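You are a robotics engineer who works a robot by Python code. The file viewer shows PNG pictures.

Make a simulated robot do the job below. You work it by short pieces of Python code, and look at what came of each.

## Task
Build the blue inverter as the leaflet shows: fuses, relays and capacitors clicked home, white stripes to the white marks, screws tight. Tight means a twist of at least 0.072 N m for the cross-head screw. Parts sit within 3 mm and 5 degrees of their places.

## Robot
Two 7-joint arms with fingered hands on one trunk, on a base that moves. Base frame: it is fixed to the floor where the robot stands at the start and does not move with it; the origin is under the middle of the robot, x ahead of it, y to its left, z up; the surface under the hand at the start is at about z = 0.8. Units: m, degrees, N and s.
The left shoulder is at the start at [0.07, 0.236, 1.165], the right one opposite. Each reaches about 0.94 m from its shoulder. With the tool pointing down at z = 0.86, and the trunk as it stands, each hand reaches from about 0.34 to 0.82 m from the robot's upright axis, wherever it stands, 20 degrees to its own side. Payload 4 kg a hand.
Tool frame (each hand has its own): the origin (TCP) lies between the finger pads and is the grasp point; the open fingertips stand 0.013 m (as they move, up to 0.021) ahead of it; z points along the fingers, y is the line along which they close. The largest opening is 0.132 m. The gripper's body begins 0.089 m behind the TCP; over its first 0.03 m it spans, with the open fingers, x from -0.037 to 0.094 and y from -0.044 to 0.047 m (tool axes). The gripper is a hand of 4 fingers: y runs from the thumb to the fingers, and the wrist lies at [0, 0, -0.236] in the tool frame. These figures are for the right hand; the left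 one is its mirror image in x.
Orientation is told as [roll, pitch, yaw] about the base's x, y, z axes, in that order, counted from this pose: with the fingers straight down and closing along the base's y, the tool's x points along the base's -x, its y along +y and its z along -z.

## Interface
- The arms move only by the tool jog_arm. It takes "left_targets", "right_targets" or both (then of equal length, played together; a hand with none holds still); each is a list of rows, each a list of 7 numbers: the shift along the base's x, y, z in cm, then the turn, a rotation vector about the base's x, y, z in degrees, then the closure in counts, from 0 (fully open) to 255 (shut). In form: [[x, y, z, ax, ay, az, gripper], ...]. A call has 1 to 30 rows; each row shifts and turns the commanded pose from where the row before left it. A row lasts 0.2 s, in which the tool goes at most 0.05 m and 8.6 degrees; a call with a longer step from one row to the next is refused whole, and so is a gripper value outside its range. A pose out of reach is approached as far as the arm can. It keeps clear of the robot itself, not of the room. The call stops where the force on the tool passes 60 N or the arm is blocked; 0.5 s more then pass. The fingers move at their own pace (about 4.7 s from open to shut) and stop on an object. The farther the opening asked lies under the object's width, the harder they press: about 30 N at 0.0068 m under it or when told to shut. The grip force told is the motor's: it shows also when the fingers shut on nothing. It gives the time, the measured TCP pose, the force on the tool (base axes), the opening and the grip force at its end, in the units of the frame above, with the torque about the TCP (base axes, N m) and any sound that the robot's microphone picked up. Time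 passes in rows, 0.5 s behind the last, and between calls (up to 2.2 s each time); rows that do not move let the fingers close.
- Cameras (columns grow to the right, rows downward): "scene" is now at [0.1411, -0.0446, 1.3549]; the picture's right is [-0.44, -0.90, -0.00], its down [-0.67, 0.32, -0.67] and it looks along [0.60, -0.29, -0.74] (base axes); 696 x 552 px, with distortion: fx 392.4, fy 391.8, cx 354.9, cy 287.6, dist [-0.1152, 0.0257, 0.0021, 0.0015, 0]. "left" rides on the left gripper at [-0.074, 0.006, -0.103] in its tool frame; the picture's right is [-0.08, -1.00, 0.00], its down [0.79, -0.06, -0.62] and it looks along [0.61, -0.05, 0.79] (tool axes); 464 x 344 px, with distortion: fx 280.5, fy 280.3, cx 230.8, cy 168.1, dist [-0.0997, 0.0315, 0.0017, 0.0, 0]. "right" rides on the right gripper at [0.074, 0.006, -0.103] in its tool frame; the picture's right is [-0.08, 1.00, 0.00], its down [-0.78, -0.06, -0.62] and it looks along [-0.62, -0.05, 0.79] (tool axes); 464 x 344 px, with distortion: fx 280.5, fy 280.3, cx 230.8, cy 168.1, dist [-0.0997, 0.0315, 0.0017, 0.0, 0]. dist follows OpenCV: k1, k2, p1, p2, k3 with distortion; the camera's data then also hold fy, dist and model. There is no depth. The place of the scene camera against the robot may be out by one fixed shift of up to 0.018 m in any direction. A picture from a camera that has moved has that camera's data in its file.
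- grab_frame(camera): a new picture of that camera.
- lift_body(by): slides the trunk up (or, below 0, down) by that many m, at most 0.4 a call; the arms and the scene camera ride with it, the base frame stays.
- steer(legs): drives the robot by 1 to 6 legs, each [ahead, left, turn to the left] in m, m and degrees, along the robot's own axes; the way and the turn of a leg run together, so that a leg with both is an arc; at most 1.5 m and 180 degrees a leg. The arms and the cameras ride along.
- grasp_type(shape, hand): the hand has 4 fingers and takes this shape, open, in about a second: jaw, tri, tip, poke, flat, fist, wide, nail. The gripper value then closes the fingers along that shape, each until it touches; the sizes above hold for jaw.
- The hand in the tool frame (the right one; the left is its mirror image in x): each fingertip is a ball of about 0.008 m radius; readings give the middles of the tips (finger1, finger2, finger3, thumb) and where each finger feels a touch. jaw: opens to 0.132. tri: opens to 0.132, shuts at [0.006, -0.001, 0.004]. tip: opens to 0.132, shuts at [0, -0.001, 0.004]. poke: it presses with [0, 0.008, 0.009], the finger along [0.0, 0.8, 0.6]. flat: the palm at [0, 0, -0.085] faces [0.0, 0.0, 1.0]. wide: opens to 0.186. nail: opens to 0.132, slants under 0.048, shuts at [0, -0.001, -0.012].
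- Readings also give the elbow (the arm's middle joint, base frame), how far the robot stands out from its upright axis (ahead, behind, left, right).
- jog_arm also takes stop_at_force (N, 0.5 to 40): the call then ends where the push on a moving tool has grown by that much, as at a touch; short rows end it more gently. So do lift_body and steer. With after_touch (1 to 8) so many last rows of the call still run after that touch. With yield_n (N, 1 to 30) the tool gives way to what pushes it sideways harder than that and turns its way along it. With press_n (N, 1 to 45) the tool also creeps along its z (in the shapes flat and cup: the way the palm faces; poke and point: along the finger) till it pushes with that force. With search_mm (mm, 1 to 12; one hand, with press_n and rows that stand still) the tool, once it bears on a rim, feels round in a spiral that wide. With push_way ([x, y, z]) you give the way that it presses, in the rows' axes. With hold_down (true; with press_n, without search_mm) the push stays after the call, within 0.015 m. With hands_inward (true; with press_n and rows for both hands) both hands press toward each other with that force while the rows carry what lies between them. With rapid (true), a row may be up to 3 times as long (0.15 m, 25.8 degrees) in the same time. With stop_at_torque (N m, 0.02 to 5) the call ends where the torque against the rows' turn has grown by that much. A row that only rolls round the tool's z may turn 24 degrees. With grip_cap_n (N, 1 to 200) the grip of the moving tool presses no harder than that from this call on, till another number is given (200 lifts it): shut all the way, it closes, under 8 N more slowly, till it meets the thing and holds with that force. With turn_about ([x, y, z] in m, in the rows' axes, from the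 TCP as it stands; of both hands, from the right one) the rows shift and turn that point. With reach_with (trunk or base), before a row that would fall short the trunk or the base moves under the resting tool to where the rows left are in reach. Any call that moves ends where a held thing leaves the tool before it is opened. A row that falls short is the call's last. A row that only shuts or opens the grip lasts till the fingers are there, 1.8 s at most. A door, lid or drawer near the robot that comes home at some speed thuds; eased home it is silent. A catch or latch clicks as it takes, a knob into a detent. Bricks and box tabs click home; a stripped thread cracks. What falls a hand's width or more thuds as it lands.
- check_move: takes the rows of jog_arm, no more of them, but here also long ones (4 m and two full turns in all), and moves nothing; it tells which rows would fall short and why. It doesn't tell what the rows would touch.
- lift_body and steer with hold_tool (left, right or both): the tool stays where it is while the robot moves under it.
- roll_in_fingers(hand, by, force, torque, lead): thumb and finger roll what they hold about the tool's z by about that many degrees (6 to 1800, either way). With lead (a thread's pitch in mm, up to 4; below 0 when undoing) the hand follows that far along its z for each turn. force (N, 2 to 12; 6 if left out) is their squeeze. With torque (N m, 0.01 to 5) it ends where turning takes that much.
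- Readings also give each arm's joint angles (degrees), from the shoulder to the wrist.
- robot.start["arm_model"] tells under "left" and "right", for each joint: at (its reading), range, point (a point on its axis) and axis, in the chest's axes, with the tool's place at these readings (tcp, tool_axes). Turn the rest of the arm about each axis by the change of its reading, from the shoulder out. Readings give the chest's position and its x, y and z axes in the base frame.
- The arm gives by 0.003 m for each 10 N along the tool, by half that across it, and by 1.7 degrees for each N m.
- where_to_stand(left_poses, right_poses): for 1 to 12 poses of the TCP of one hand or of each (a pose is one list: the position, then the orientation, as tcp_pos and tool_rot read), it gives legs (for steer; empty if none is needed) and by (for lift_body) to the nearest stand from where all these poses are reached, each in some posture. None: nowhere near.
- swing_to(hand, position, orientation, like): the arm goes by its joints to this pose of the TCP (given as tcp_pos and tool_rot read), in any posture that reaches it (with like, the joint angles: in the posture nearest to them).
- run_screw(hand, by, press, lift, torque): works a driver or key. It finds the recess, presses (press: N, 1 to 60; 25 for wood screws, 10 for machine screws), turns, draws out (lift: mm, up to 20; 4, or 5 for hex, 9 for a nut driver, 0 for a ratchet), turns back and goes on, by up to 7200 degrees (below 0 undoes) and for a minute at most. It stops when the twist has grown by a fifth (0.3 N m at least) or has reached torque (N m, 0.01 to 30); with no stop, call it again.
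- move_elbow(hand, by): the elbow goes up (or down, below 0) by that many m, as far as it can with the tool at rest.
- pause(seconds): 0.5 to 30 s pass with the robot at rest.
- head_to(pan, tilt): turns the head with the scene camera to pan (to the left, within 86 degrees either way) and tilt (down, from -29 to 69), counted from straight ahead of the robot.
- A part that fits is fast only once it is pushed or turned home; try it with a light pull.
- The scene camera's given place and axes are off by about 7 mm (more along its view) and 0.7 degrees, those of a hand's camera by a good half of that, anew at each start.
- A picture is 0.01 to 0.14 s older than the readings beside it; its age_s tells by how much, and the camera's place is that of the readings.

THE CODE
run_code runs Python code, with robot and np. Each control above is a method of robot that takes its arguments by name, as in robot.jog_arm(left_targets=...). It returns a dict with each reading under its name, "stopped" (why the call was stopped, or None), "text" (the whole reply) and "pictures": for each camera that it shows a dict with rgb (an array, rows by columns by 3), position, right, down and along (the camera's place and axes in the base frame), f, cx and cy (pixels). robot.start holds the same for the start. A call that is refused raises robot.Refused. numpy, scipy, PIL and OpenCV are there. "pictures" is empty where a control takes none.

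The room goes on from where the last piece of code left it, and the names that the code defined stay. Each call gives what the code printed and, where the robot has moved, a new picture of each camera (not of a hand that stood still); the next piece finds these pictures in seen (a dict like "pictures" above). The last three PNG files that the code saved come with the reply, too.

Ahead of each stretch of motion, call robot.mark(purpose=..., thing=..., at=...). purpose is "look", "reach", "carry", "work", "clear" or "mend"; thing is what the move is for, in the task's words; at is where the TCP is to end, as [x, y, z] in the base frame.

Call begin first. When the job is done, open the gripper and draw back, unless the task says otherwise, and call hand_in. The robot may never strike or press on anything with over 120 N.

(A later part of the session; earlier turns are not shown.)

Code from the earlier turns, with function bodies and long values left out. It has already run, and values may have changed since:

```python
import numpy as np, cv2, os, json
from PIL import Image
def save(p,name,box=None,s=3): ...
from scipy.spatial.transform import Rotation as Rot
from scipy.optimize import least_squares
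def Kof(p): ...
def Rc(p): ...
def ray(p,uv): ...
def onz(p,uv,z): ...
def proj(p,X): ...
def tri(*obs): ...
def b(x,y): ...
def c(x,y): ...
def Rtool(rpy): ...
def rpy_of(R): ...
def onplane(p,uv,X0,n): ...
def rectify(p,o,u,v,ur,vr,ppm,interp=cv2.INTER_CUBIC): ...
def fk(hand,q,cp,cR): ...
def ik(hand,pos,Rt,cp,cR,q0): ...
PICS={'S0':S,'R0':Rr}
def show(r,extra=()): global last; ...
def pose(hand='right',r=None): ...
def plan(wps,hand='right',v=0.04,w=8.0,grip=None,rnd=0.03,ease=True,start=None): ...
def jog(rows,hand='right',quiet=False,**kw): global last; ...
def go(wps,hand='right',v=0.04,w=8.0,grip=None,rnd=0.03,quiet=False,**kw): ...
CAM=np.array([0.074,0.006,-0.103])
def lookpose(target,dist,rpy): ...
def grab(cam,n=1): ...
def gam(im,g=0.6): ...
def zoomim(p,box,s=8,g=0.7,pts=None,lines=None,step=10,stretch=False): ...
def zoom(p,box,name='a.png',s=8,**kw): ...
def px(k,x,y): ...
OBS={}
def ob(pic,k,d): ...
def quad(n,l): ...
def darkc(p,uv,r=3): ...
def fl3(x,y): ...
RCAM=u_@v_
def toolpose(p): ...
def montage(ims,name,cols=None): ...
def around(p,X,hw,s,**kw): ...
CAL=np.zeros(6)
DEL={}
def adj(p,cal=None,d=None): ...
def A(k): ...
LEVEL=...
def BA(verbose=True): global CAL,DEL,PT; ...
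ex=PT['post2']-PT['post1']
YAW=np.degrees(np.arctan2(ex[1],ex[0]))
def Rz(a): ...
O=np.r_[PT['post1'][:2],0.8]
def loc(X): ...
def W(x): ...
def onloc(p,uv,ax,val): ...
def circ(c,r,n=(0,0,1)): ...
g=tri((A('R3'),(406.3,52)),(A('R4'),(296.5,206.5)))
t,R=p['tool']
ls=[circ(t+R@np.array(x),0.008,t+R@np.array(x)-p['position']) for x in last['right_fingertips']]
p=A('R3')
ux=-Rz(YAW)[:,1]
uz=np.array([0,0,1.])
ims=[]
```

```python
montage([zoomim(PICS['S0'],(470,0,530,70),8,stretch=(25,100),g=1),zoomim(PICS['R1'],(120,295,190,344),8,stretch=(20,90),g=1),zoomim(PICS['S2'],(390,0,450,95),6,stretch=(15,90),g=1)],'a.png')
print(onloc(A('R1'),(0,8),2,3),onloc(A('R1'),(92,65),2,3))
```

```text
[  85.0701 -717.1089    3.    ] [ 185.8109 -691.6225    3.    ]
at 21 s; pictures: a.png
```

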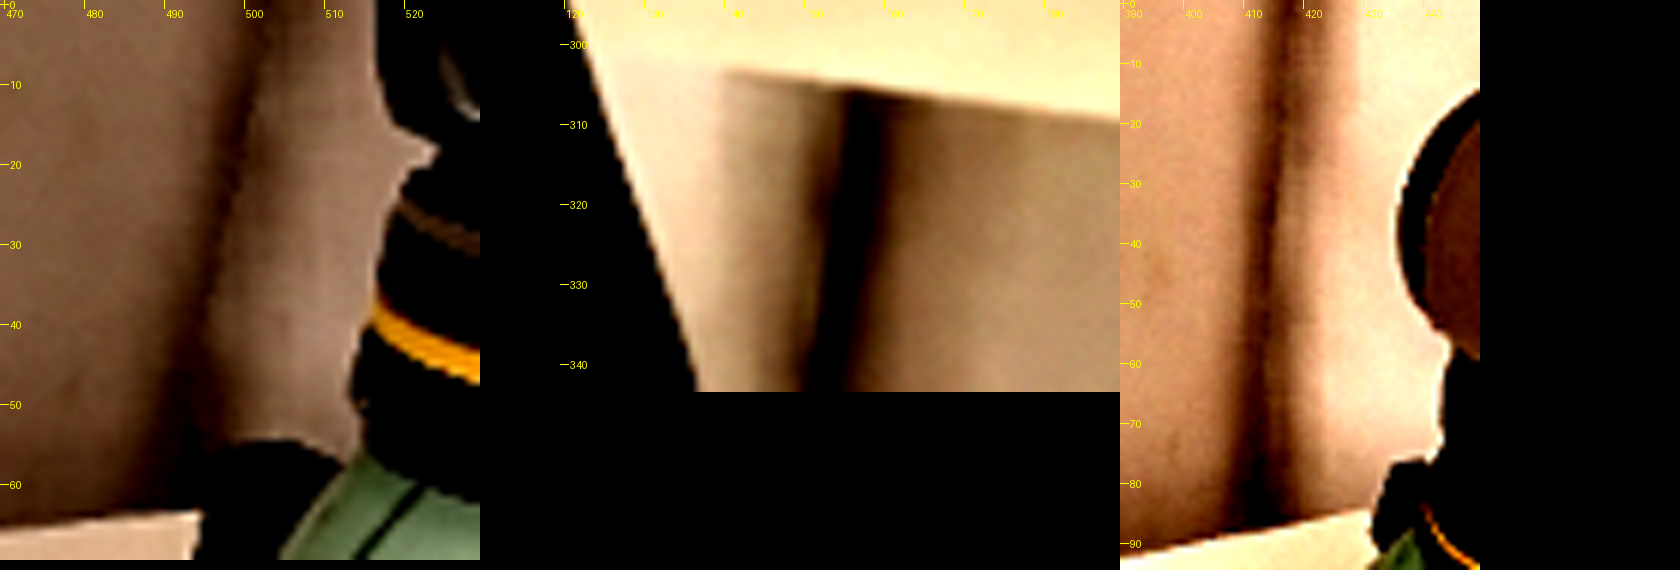

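```python
def x2(a,b_):
    (o1,d1),(o2,d2)=a,b_;s=np.linalg.solve(np.c_[d1[:2],-d2[:2]],(o2-o1)[:2]);return o1+s[0]*d1
print(loc(x2(ray(PICS['S0'],(497.5,25)),ray(A('R1'),(155.5,325)))),loc(x2(ray(PICS['S2'],(414.5,35)),ray(A('R1'),(155.5,325)))))
```

```text
[ 424.5887 -711.1717  296.1581] [ 417.5276 -705.4485  342.4806]
at 21 s; pictures: none, as the robot has not moved
```

```python
def cnt(mm): return float(np.clip(round(255*(1-mm/132)),0,255))
def Rlean(yaw,lean): return Rtool((0,-lean,yaw))   # wrist leans toward the camera side
fanc=W((343.5,109.5,45));Rf=Rlean(87.8,16)
pre=fanc+[0,-0.02,0.075]
robot.mark(purpose='reach',thing='fan',at=list(fanc+[0,0,0.005]))
r=show(robot.grasp_type(shape='tip',hand='right'))
rows=plan([((0.72,-0.22,0.945),Rlean(94,8)),(pre,Rf)],grip=cnt(68),v=0.03)
t=robot.check_move(right_targets=rows)['text'];print(len(rows),t)
```

```text
time: 21.9
right_tcp_pos: [0.6012, -0.2663, 0.9299]
right_tool_rot: [0.4, -0.2, 99.9]
right_force: [-0.5, 0.6, -0.2]
right_ft_torque: [-0.02, 0.0, -0.01]
right_opening: 0.1319
right_grip_force: 0.2
right_shape: tip
right_fingertips: [[0.0226, 0.1012, -0.0112], [-0.0005, 0.0737, 0.0055], [-0.022, 0.1012, -0.0107], [-0.0004, -0.0761, 0.0047]]
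right_joint angles: [22.5, 127.6, -40.6, 121.1, -60.9, 22.9, -44.9]
right_elbow: [0.3662, -0.4009, 1.3559]
12 every row is in reach
right fingertips at the last pose, as now bent (base frame): [[0.762, -0.173, 0.924], [0.79, -0.148, 0.915], [0.764, -0.129, 0.937], [0.94, -0.155, 0.917]]
at 22 s; pictures: scene
```

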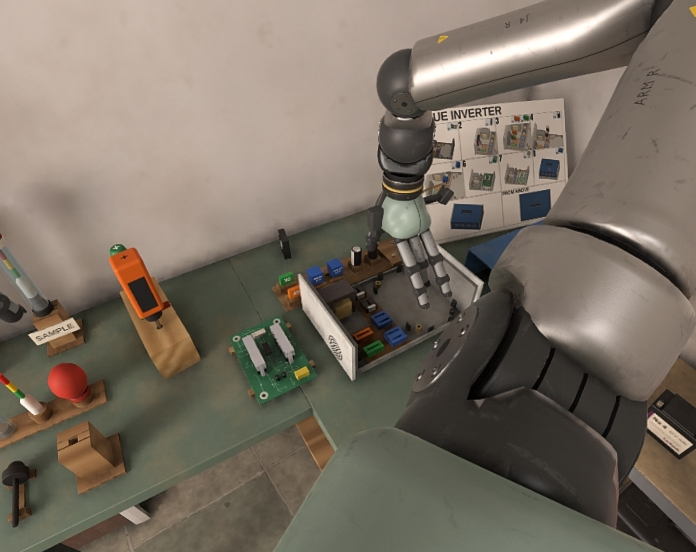

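```python
r=go([((0.765,-0.235,0.935),Rlean(94,8))],grip=cnt(68),v=0.03,quiet=True)
PICS['R5']=grab('right',4)
r=go([(fanc+[0,-0.022,0.055],Rf)],v=0.025)
PICS['R6']=grab('right',4);PICS['S6']=grab('scene',2)
save(gam(PICS['R5']['rgb'],.7),'a.png',None,3);save(gam(PICS['R6']['rgb'],.6),'b.png',None,3)
```

```text
t 24.0 [0.7655, -0.2348, 0.9349] [-0.1, -8.1, 94.2] F [-0.4, -0.3, 0.0] open 0.0682 None
time: 26.6
right_tcp_pos: [0.8646, -0.1533, 0.9002]
right_tool_rot: [0.3, -15.8, 87.3]
right_force: [0.8, 0.8, 0.9]
right_ft_torque: [0.02, 0.0, 0.03]
right_opening: 0.068
right_grip_force: 0.0
right_shape: tip
right_fingertips: [[0.0222, 0.1021, -0.011], [0.0001, 0.0423, 0.0053], [-0.0234, 0.1013, -0.0115], [0.0005, -0.0442, 0.0044]]
right_joint angles: [-51.7, 125.5, 11.8, 57.3, -44.2, 52.5, -37.8]
right_elbow: [0.543, -0.2505, 1.2672]
right joints allow a turn about the tool's z of: [230.0, -220.0]
at 27 s; pictures: scene, right, a.png, b.png
```

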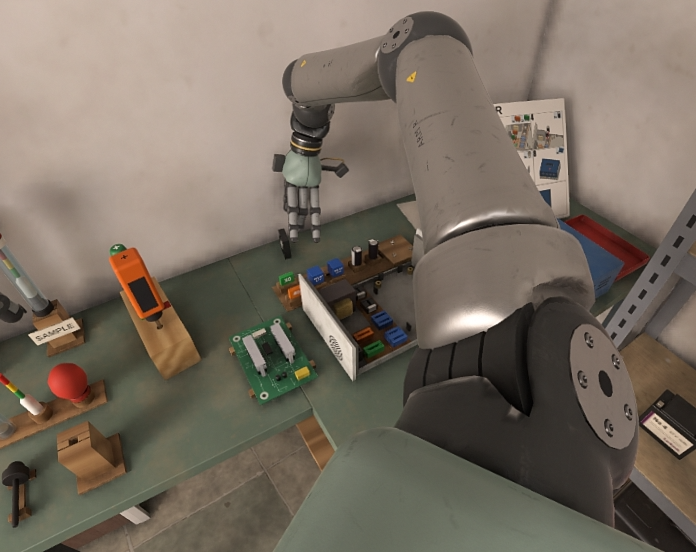

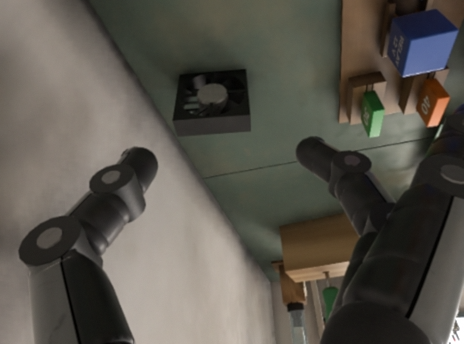

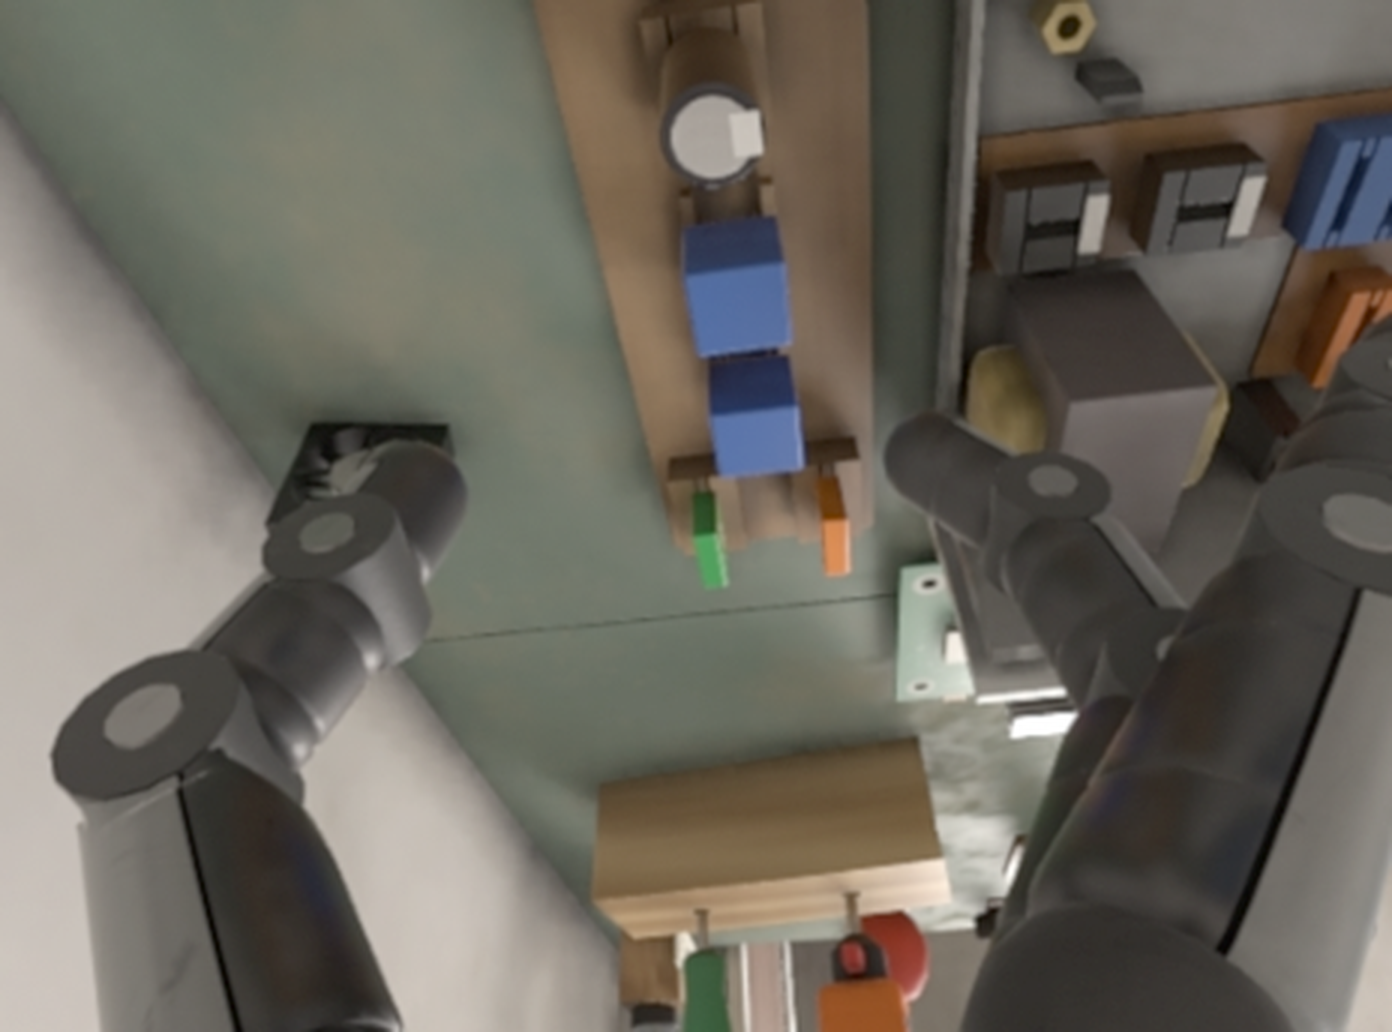

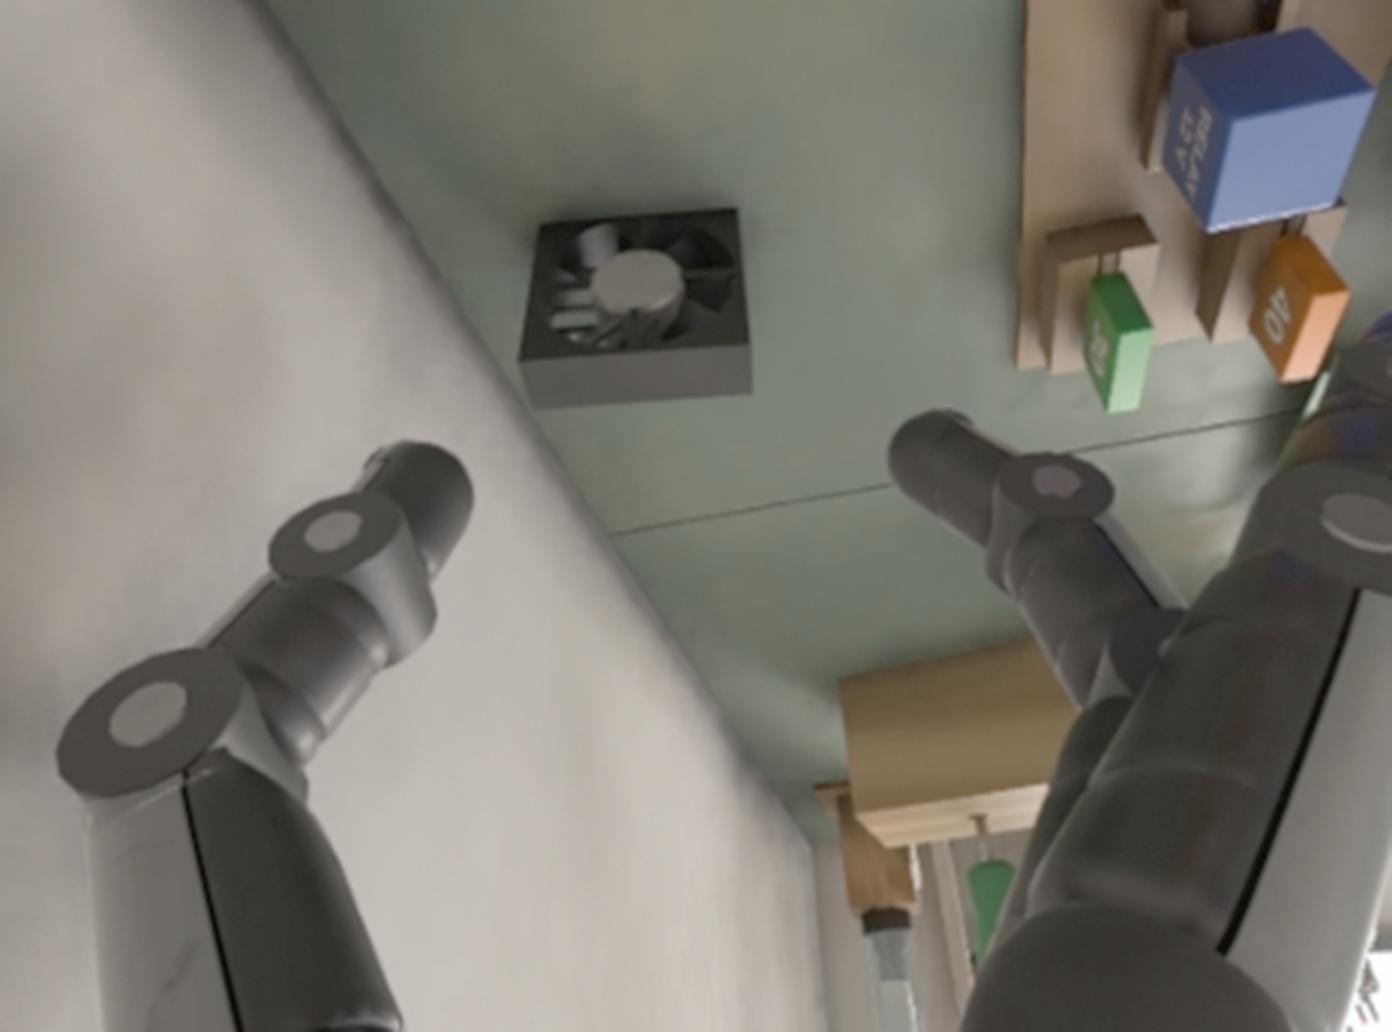

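```python
zoom(PICS['R5'],(205,0,435,205),'a.png',s=6)
zoom(PICS['R6'],(160,0,464,150),'b.png',s=5,g=.6)
zoom(PICS['R3'],(180,195,365,255),'c.png',s=8)
```

```text
at 27 s; pictures: a.png, b.png, c.png
```

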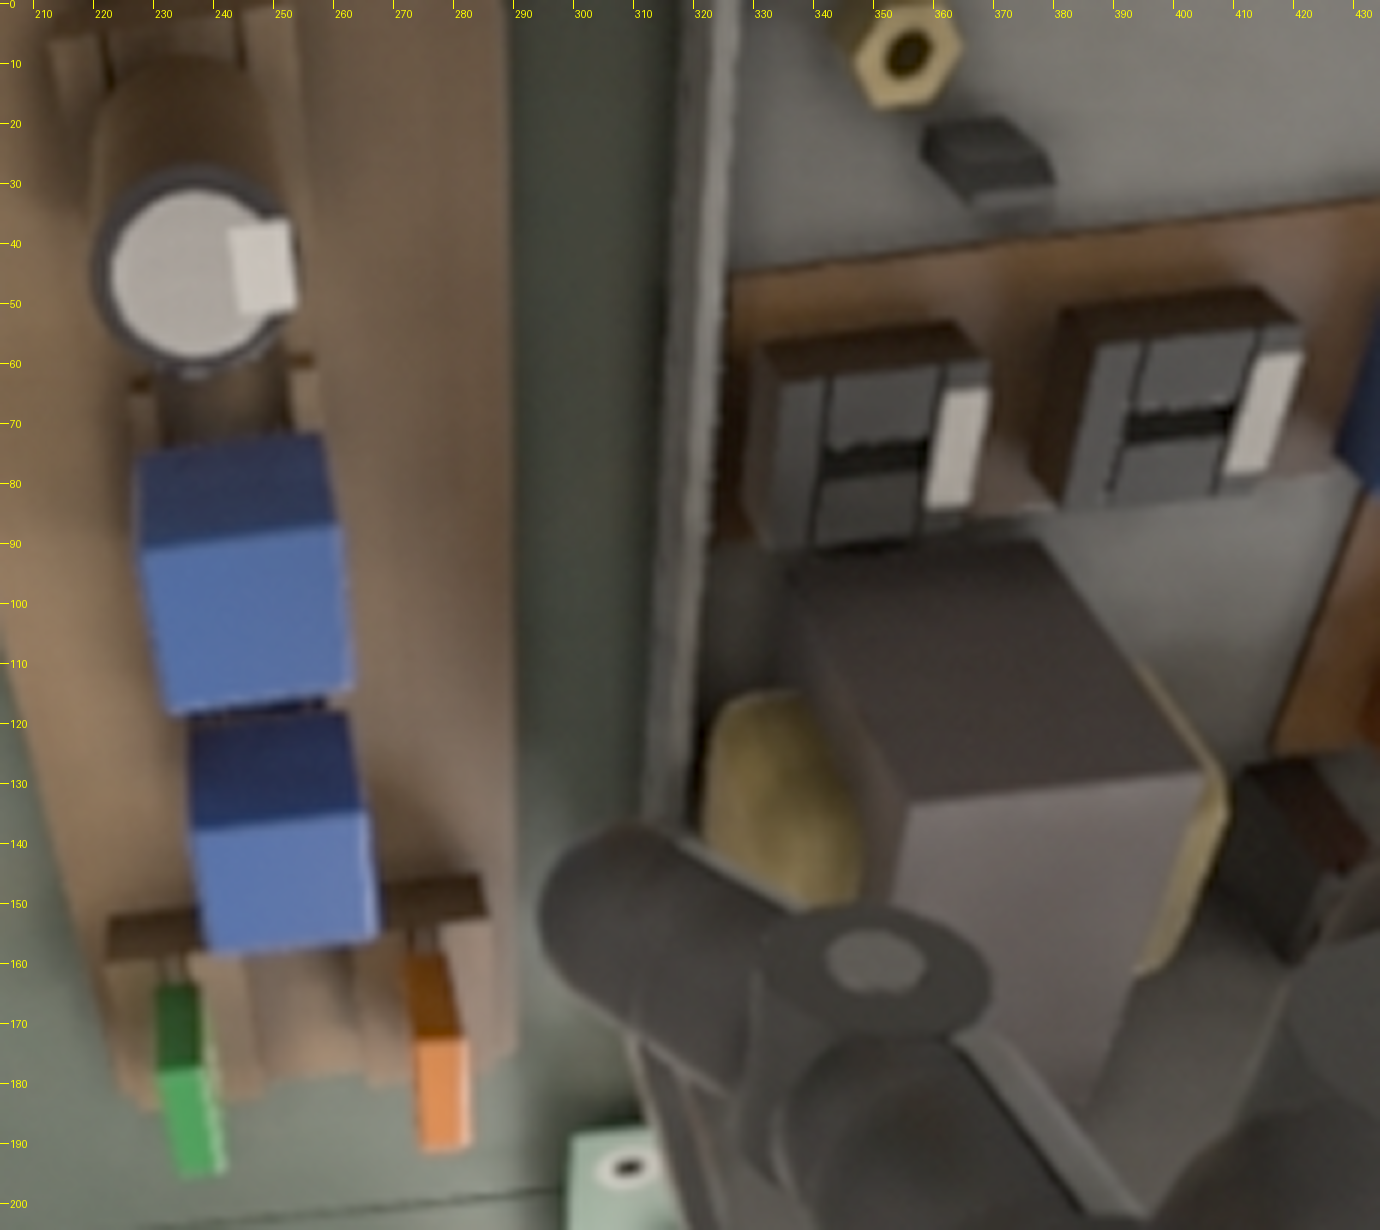

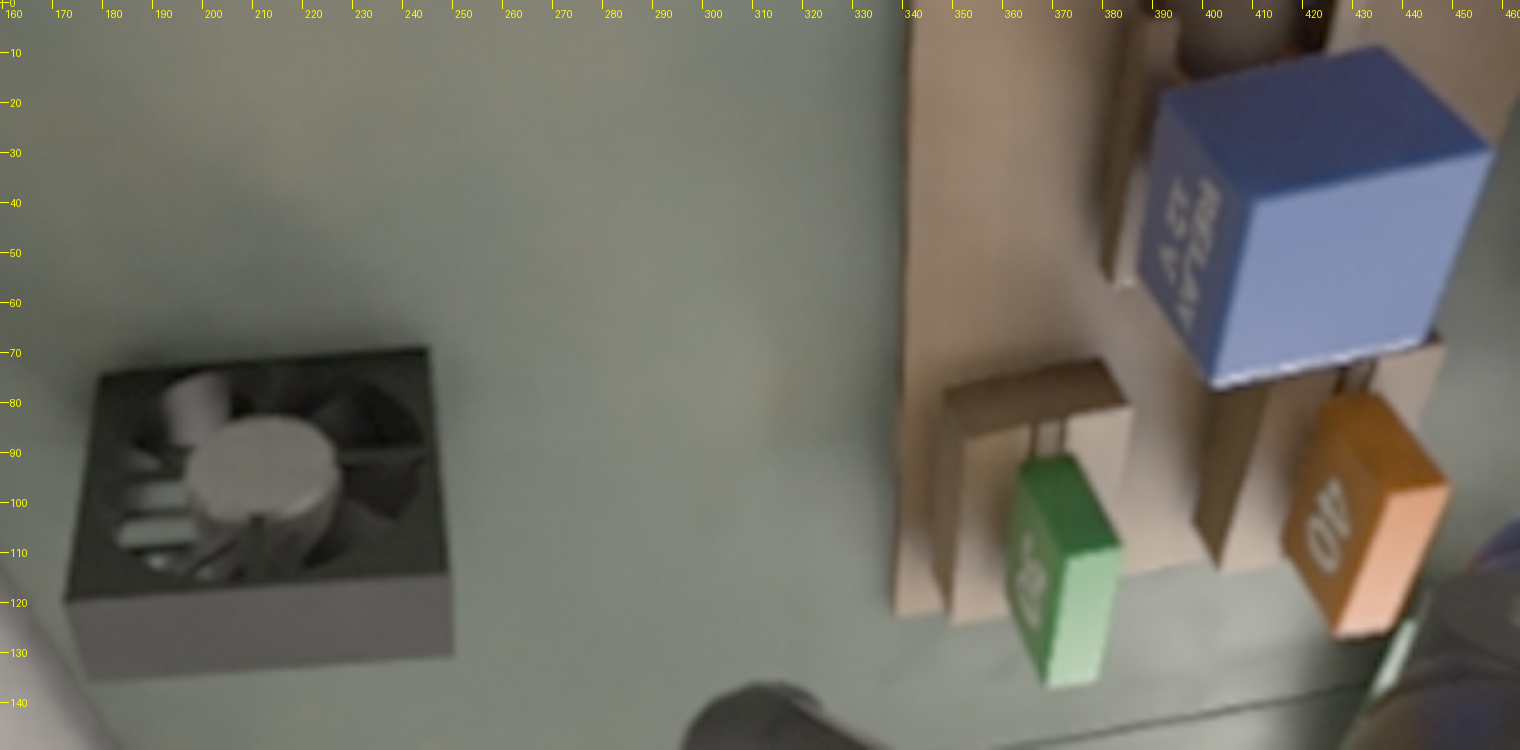

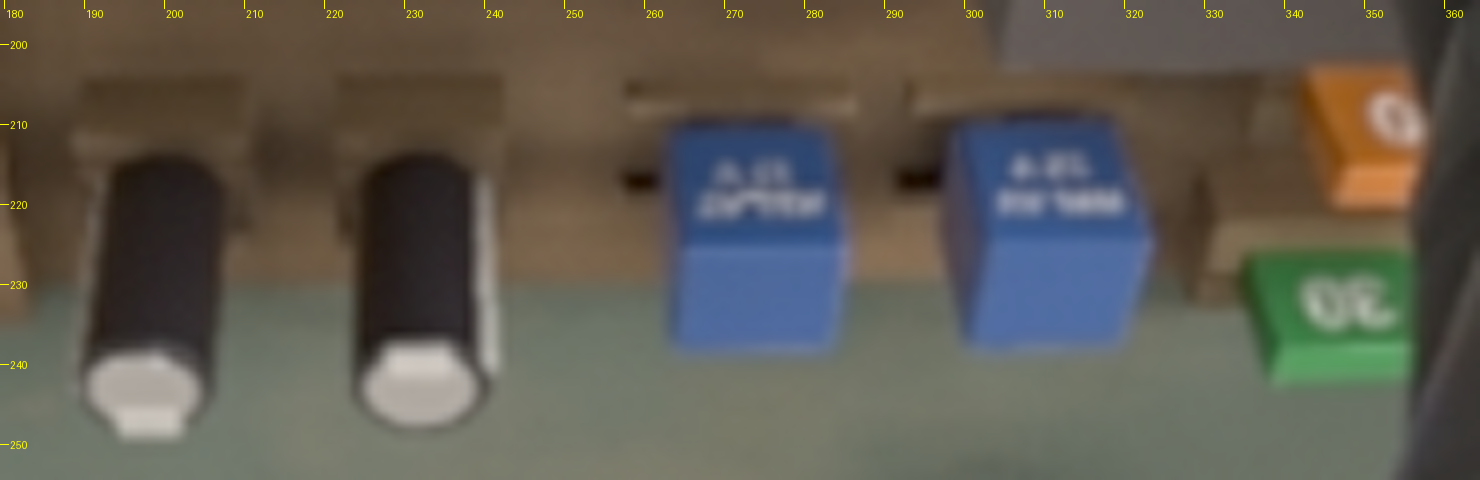

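```python
ob('R5','a',{**quad('rl2',[(338,524),(356,692),(167,716),(139,546)]),**quad('rl1',[(367,811),(380,942),(208,955),(190,828)]),**quad('gf',[(208,1066),(227,1173),(179,1179),(158,1071)]),**quad('of',[(467,1037),(472,1148),(420,1152),(415,1040)]),'cap1':(196,273),'post2':(909,54),**quad('m1',[(1304,349),(1265,472),(1224,476),(1261,353)]),**quad('m2',[(990,387),(969,505),(925,510),(944,390)])})
ob('R6','b',{**quad('rl1',[(1494,147),(1427,342),(1211,390),(1253,199)]),**quad('gf',[(1122,544),(1097,683),(1045,688),(1064,555)]),**quad('of',[(1450,483),(1388,633),(1336,639),(1391,494)]),**quad('fan',[(449,573),(455,656),(87,682),(65,602)]),'fanfoot':(429,346)})
ob('R3','c',{**quad('rl2',[(678,247),(850,246),(832,352),(670,353)]),**quad('rl1',[(985,240),(1156,239),(1122,349),(964,351)]),**quad('gf',[(1290,343),None,None,(1270,385)]),**quad('of',[(1350,167),None,None,(1332,209)]),'cap1':(421,388)})
ob('R3',None,{**quad('fan',[(305.3,283.7),(315.6,284),(304.2,300),(294.9,299.3)]),'fanfoot':(299.9,255.7)})
Q4=('nr','nl','fl','fr')
LEVEL+=[[a+'_'+s for a in g for s in Q4] for g in (('rl1','rl2'),('gf','of'),('fan',))]
BA()
ex=PT['post2']-PT['post1'];YAW=np.degrees(np.arctan2(ex[1],ex[0]));O=np.r_[PT['post1'][:2],0.8];print(YAW,PT['post1'])
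def rect(n):
    X=np.array([PT[n+'_'+s] for s in Q4]);a=(X[2]+X[3]-X[0]-X[1])/2;b_=(X[1]+X[2]-X[0]-X[3])/2
    d=a*np.linalg.norm(a)+np.array([b_[1],-b_[0],0])*np.linalg.norm(b_)
    return X.mean(0),np.degrees(np.arctan2(d[1],d[0])),np.linalg.norm(a)*1000,np.linalg.norm(b_)*1000
def report(ns=('rs1','rs2','gs','os','m1','m2','rl1','rl2','gf','of','fan')):
    for n in ns:
        c_,y,a,b_=rect(n);print(n,c_,loc(c_).round(1),round(y,1),round(a,1),round(b_,1))
report();print(loc(PT['fanfoot']),loc(PT['cap1']),loc(PT['post2']),loc(PT['post3']))
```

```text
cal [5.8 2.3 0.1] [ 0.1  -0.12 -0.07] sd [0.8 0.8 2.6] [0.11 0.1  0.17]
R0 12 rms 0.28 max 0.6 [-0.2  0.1  0.3] [ 0.   -0.03  0.07]
R3 46 rms 0.25 max 0.8 [ 0.2 -0.  -0.5] [-0.   -0.01  0.01]
R4 26 rms 0.16 max 0.4 [0.3 0.3 0. ] [-0.03 -0.03  0.07]
R5 26 rms 0.27 max 0.8 [ 0.1 -1.   0.1] [ 0.02  0.01 -0.03]
R6 17 rms 0.27 max 0.9 [-0.3  0.5  0.1] [-0.02  0.03 -0.11]
8.607934968449946 [ 0.541  -0.2922  0.8197]
rs1 [ 0.5387 -0.2429  0.8244] [ 5.1 49.1 24.4] 8.7 29.1 31.0
rs2 [ 0.5834 -0.2361  0.8244] [50.3 49.1 24.4] 8.4 28.9 30.9
gs [ 0.5284 -0.1946  0.8244] [ 2.1 98.4 24.4] 8.9 16.0 35.0
os [ 0.5622 -0.1895  0.8244] [36.3 98.4 24.4] 8.6 16.2 35.4
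m1 [ 0.6176 -0.2309  0.824 ] [84.9 49.2 24. ] 8.3 5.9 17.6
m2 [ 0.6574 -0.2246  0.824 ] [125.2  49.4  24. ] 8.3 6.0 17.4
rl1 [ 0.7432 -0.1585  0.8358] [219.9 101.9  35.8] 8.7 26.0 26.1
rl2 [ 0.7504 -0.2052  0.8358] [220.   54.8  35.8] 8.2 25.6 26.3
gf [ 0.7568 -0.0995  0.8329] [242.1 158.3  32.9] 8.3 8.6 29.5
of [ 0.7128 -0.1061  0.833 ] [197.7 158.3  33. ] 8.8 8.5 30.3
fan [ 0.8763 -0.1269  0.8454] [356.3 113.3  45.4] -2.5 50.4 15.6
[330.0154 110.2145  -3.7381] [220.0906   1.2872  51.6417] [136.884   -0.      19.7122] [136.7784 -81.4178  19.7163]
at 27 s; pictures: none, as the robot has not moved
```

```python
p=A('R6');t,R=p['tool']
for uv in [(18.5,250),(49,237),(90,182),(28,300)]:
    print(uv,(R.T@(onplane(p,uv,t+R[:,0]*0.011,R[:,0])-t)*1000).round(1))
print('edge',onloc(p,(203,178),2,-4),onloc(p,(87,0),2,-4))
ims=[]
for k in ['R5','R6','S5']:
    q=A(k) if k[0]=='R' else PICS[k]
    im=rectify(q,W((430,0,0)),ux,uz,(-0.45,0.0),(-0.02,0.16),2500).astype('f').mean(2)
    hp=cv2.GaussianBlur(im,(0,0),3)-cv2.GaussianBlur(im,(0,0),20)
    ims.append(Image.fromarray(np.clip(128+hp*30,0,255).astype('uint8')))
montage(ims,'a.png',1)
```

```text
(18.5, 250) [ 11.  -66.7 -51.4]
(49, 237) [ 11.  -58.4 -46.4]
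(90, 182) [ 11.  -54.9 -18.5]
(28, 300) [ 11.  -53.2 -68.2]
edge [410.3845 237.9911  -4.    ] [411.7105  32.5956  -4.    ]
at 27 s; pictures: a.png
```

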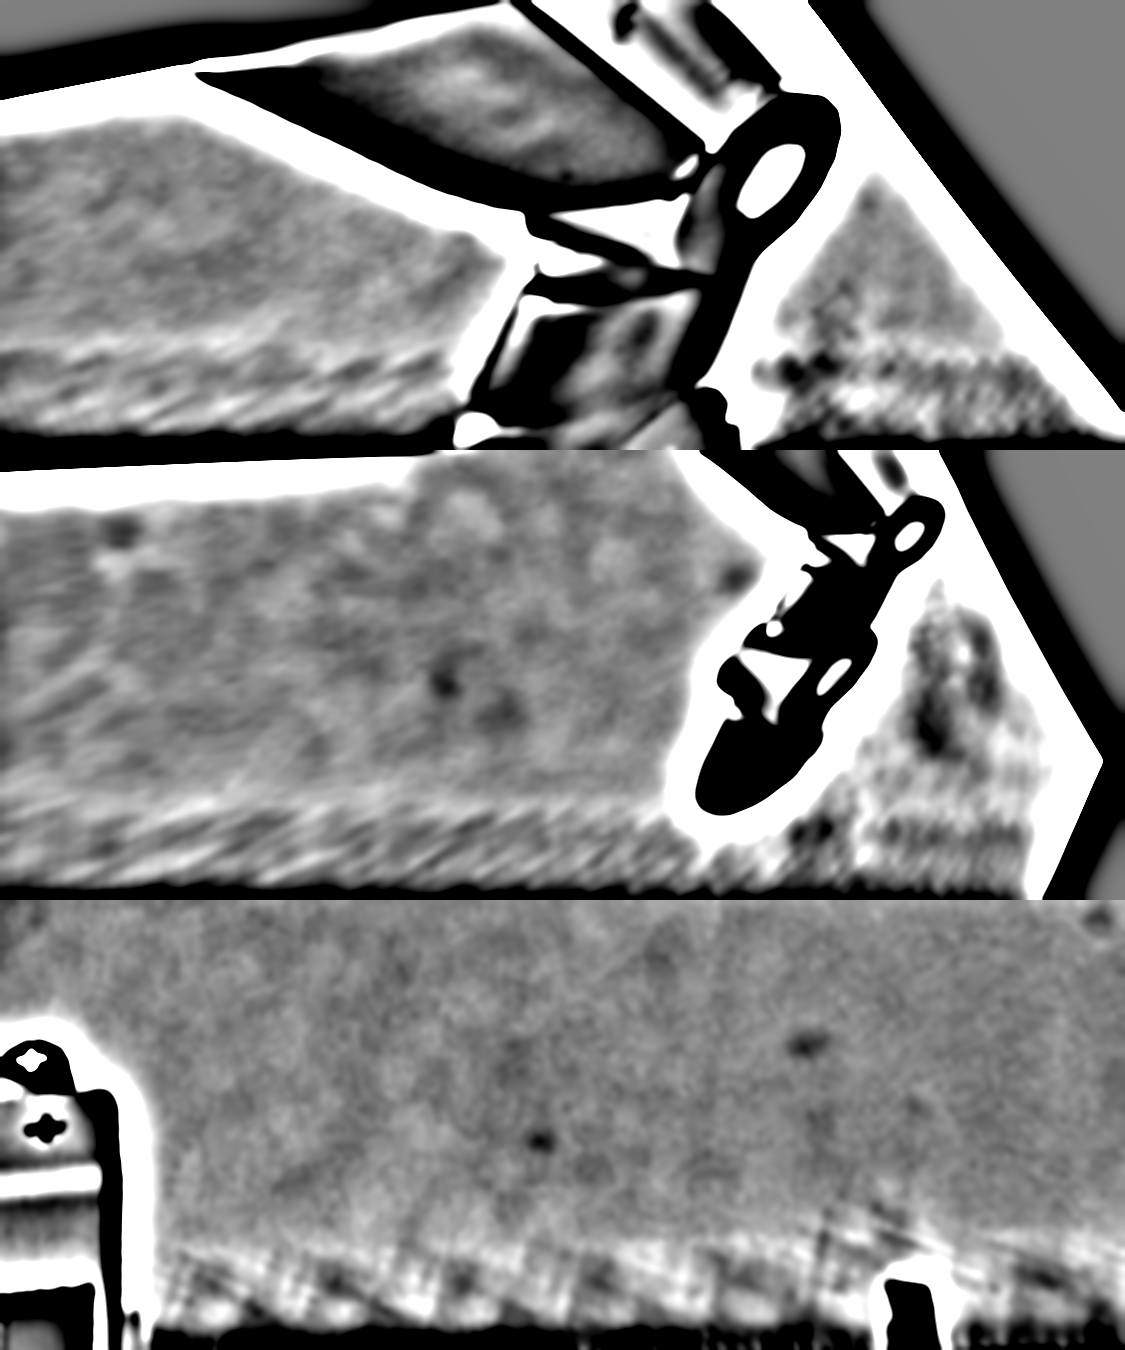

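```python
def wl(x,y): return W((430,0,0))+(-0.45+x/2500)*ux+(0.16-y/2500)*uz
for a,b_ in [((444,234),(540,241)),((737,128),(807,145)),((499,262),(590,265))]:
    g=tri((A('R6'),proj(A('R6'),wl(*a))),(PICS['S5'],proj(PICS['S5'],wl(*b_))));print(loc(g[0]),g[1])
p=A('R6');t,R=p['tool'];print(loc(t),loc(t+R@np.array([0.011,-0.0667,-0.05])),loc(t+R@np.array([-0.011,-0.0667,-0.05])))
print(proj(PICS['S5'],PT['fanfoot']),proj(PICS['S5'],PT['fan_fr']))
```

```text
[413.9108 236.6793  77.8716] [array([ 1.6, -2.7]), array([-0.6, -1.3])]
[412.5695 132.382  115.887 ] [array([ 2.7, -3.9]), array([-0.4, -1.2])]
[413.8908 217.2205  68.2876] [array([ 1.5, -2.6]), array([-0.6, -1.2])]
[339.6239  88.6423 100.9099] [400.4099  51.8104 145.8361] [404.5822  72.5657 151.8202]
[288.7452 257.5292] [281.2434 227.6793]
at 27 s; pictures: none, as the robot has not moved
```

```python
ims=[]
for k,tp in [('R6',[[0,0.0423,0.0053],[0,-0.0442,0.0044]]),('R4',[[0.023,0.074,0.0053],[0,-0.076,0.0044]])]:
    p=A(k);t,R=p['tool']
    for x in tp:
        X=t+R@np.array(x);ims.append(around(p,X,35,8,lines=[circ(X,0.008,X-p['position'])],pts=[X],g=.6))
montage(ims,'a.png',2)
def Rlt(yaw,tilt,lean): return Rz(yaw)@Rot.from_euler('x',tilt,degrees=True).as_matrix()@Rot.from_euler('y',-lean,degrees=True).as_matrix()@np.diag([-1,1,-1.])
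PIN=np.array([0,-0.001,0.005])
fc,fy,_,_=rect('fan');Rf=Rlt(fy+90,-9,16)
gp=fc+[0,0,-0.011]+Rz(fy)@np.array([-0.0005,-0.0015,0]);tf=gp-Rf@PIN
for x in [(0.0226,0.1013,-0.0113),(-0.023,0.1013,-0.0113),(-0.011,-0.064,-0.05),(0,-0.0385,0.0044),(0,0.0365,0.0053)]: print(loc(tf+Rf@np.array(x)).round(1))
print(tf,rpy_of(Rf))
```

```text
[249.8 105.9  27.7]
[256.4 149.3  40.1]
[407.1  97.1  99.5]
[391.7 104.6  40.8]
[319.2 119.1  28.3]
[ 0.874  -0.1297  0.839 ] [ -9.3564 -15.7978  90.0681]
at 27 s; pictures: a.png
```

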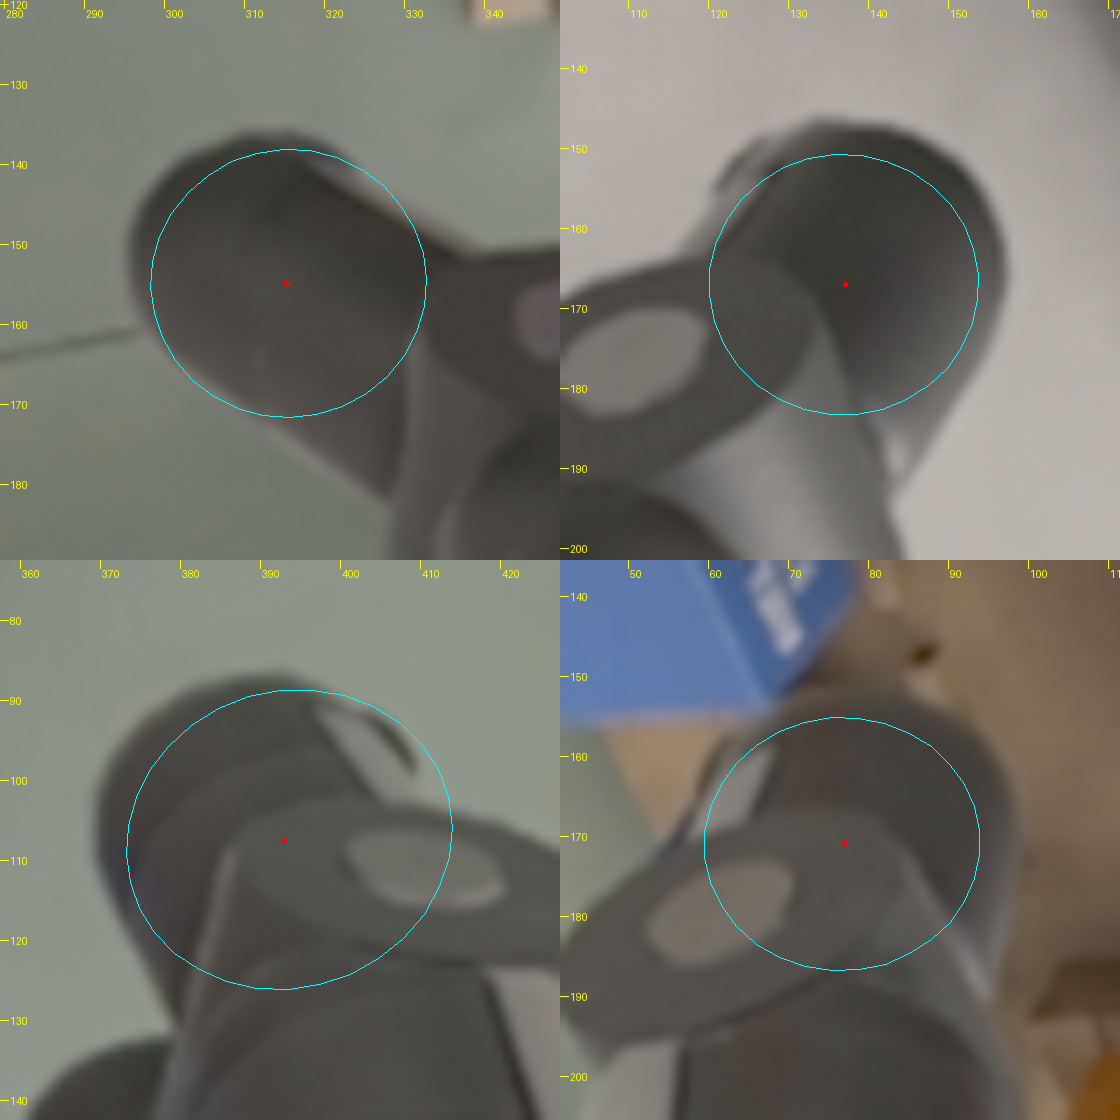

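```python
OFF=[]
for k in ['R1','R2','R3','R4','R5','R6']: OFF.append(PICS[k]['pose'][0]-toolpose(PICS[k])[0])
print(np.array(OFF)*1000);OFFM=np.mean(OFF,0)
def now():
    t,R=toolpose(grab('right'));t2,R2=pose()
    return (t+t2-OFFM)/2,Rot.from_matrix([R,R2]).mean().as_matrix()
def go(wps,v=0.04,w=8.0,grip=None,rnd=0.03,quiet=True,start=None,extra=(),**kw):
    return jog(plan(wps,'right',v,w,grip,rnd,start=start or now())+list(extra),'right',quiet,**kw)
robot.mark(purpose='reach',thing='fan',at=list(tf))
r=go([(tf+[-0.001,-0.007,0.034],Rf)],v=0.012,w=4,grip=cnt(58),start=A('R6')['tool'])
r=go([(tf,Rf)],v=0.006,stop_at_force=3,quiet=False)
PICS['R7']=grab('right',3);p=A('R7');print(p['tool'][0]-tf)
fq=np.array([PT['fan_'+s] for s in Q4+('nr',)])
zoom(p,(110,70,350,230),'a.png',s=5,lines=[fq],g=.6)
```

```text
[[ 0.9788  0.1669 -0.8818]
 [ 1.8498  0.231  -1.2904]
 [ 1.3925 -1.0023 -0.2731]
 [ 1.6436  1.1822 -1.2425]
 [ 0.6264 -1.568   1.1561]
 [ 0.6935  0.9164 -0.6266]]
t 28.0 [0.8733, -0.1366, 0.8737] [-9.7, -15.9, 90.4] F [-0.5, 0.5, -0.4] open 0.0574 None
time: 30.3
right_tcp_pos: [0.8757, -0.1297, 0.8394]
right_tool_rot: [-9.0, -16.1, 90.0]
right_force: [0.4, -0.6, 1.7]
right_ft_torque: [0.03, 0.12, 0.02]
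right_opening: 0.0574
right_grip_force: 0.0
right_shape: tip
right_fingertips: [[0.0222, 0.1025, -0.0117], [0.0003, 0.037, 0.0046], [-0.0232, 0.1045, -0.0129], [0.0001, -0.0381, 0.0026]]
right_touch: [-, -, [-0.0187, 0.1123, -0.0122], -]
right_joint angles: [-55.3, 120.2, 17.5, 66.5, -35.1, 34.2, -33.3]
right_elbow: [0.5432, -0.2726, 1.2437]
right joints allow a turn about the tool's z of: [210.0, -200.0]
[ 0.0013  0.001  -0.0005]
at 30 s; pictures: scene, right, a.png
```

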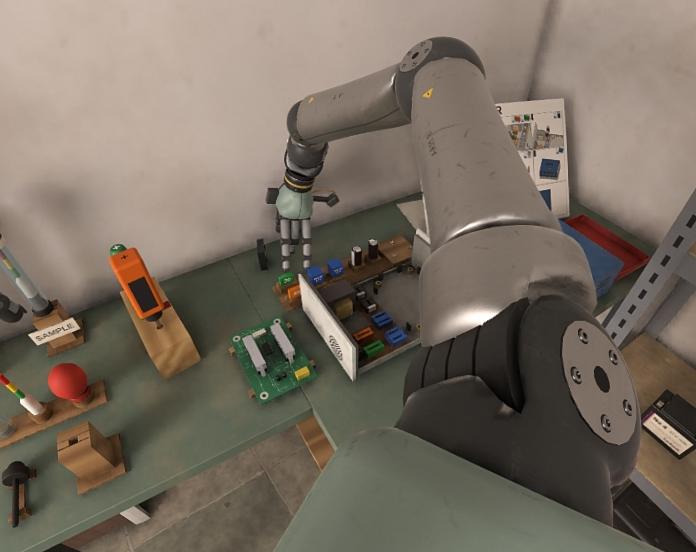

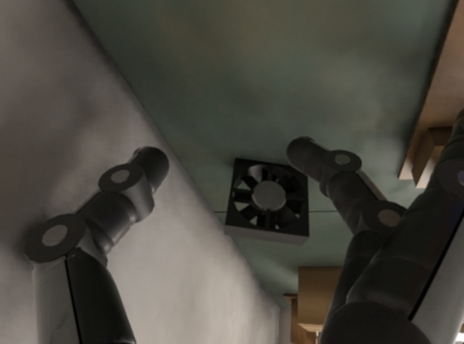

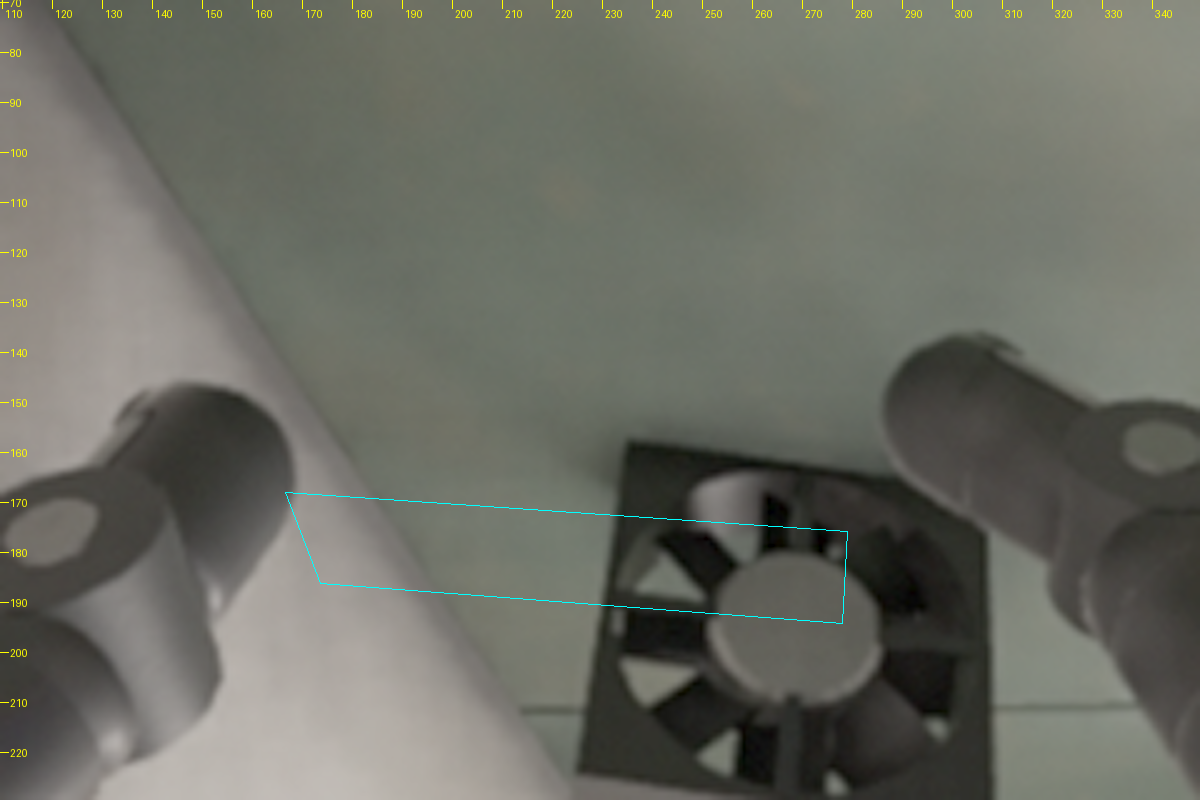

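```python
PICS['S7']=grab('scene',4)
montage([zoomim(PICS['S6'],(245,205,335,305),7,g=.6),zoomim(PICS['S7'],(245,205,335,305),7,g=.6)],'a.png')
p=A('R7');t,R=p['tool']
for x in last['right_fingertips']+[[-0.0187,0.1123,-0.0122]]: print(loc(t+R@np.array(x)).round(1))
p6=A('R6')
rk=[onz(p6,(338.5,122.7),0.801),onz(p6,(341,0),0.801)];hd=[onz(p6,uv,0.814) for uv in [(349.5,124.3),(352.5,87),(386,80.5)]]
seam=[onz(p6,uv,0.796) for uv in [(203,178),(432,136.5)]];edge=[onz(p6,uv,0.796) for uv in [(87,0),(203,178)]]
print(loc(np.array(rk)),loc(np.array(hd)))
zoom(p,(150,60,464,290),'b.png',s=4.5,lines=[np.array(rk),np.array(hd),np.linspace(*seam,10),np.linspace(*edge,10),fq],g=.6)
```

```text
[250.  107.3  27.6]
[319.9 119.6  28.4]
[254.4 150.5  41.1]
[392.3 104.9  41.9]
[246.3 147.9  37.9]
[[261.4456 184.4354   1.    ]
 [261.7444  74.8183   1.    ]] [[255.7984 174.5924  14.    ]
 [255.7217 134.4398  14.    ]
 [231.6492 134.7486  14.    ]]
at 30 s; pictures: a.png, b.png
```

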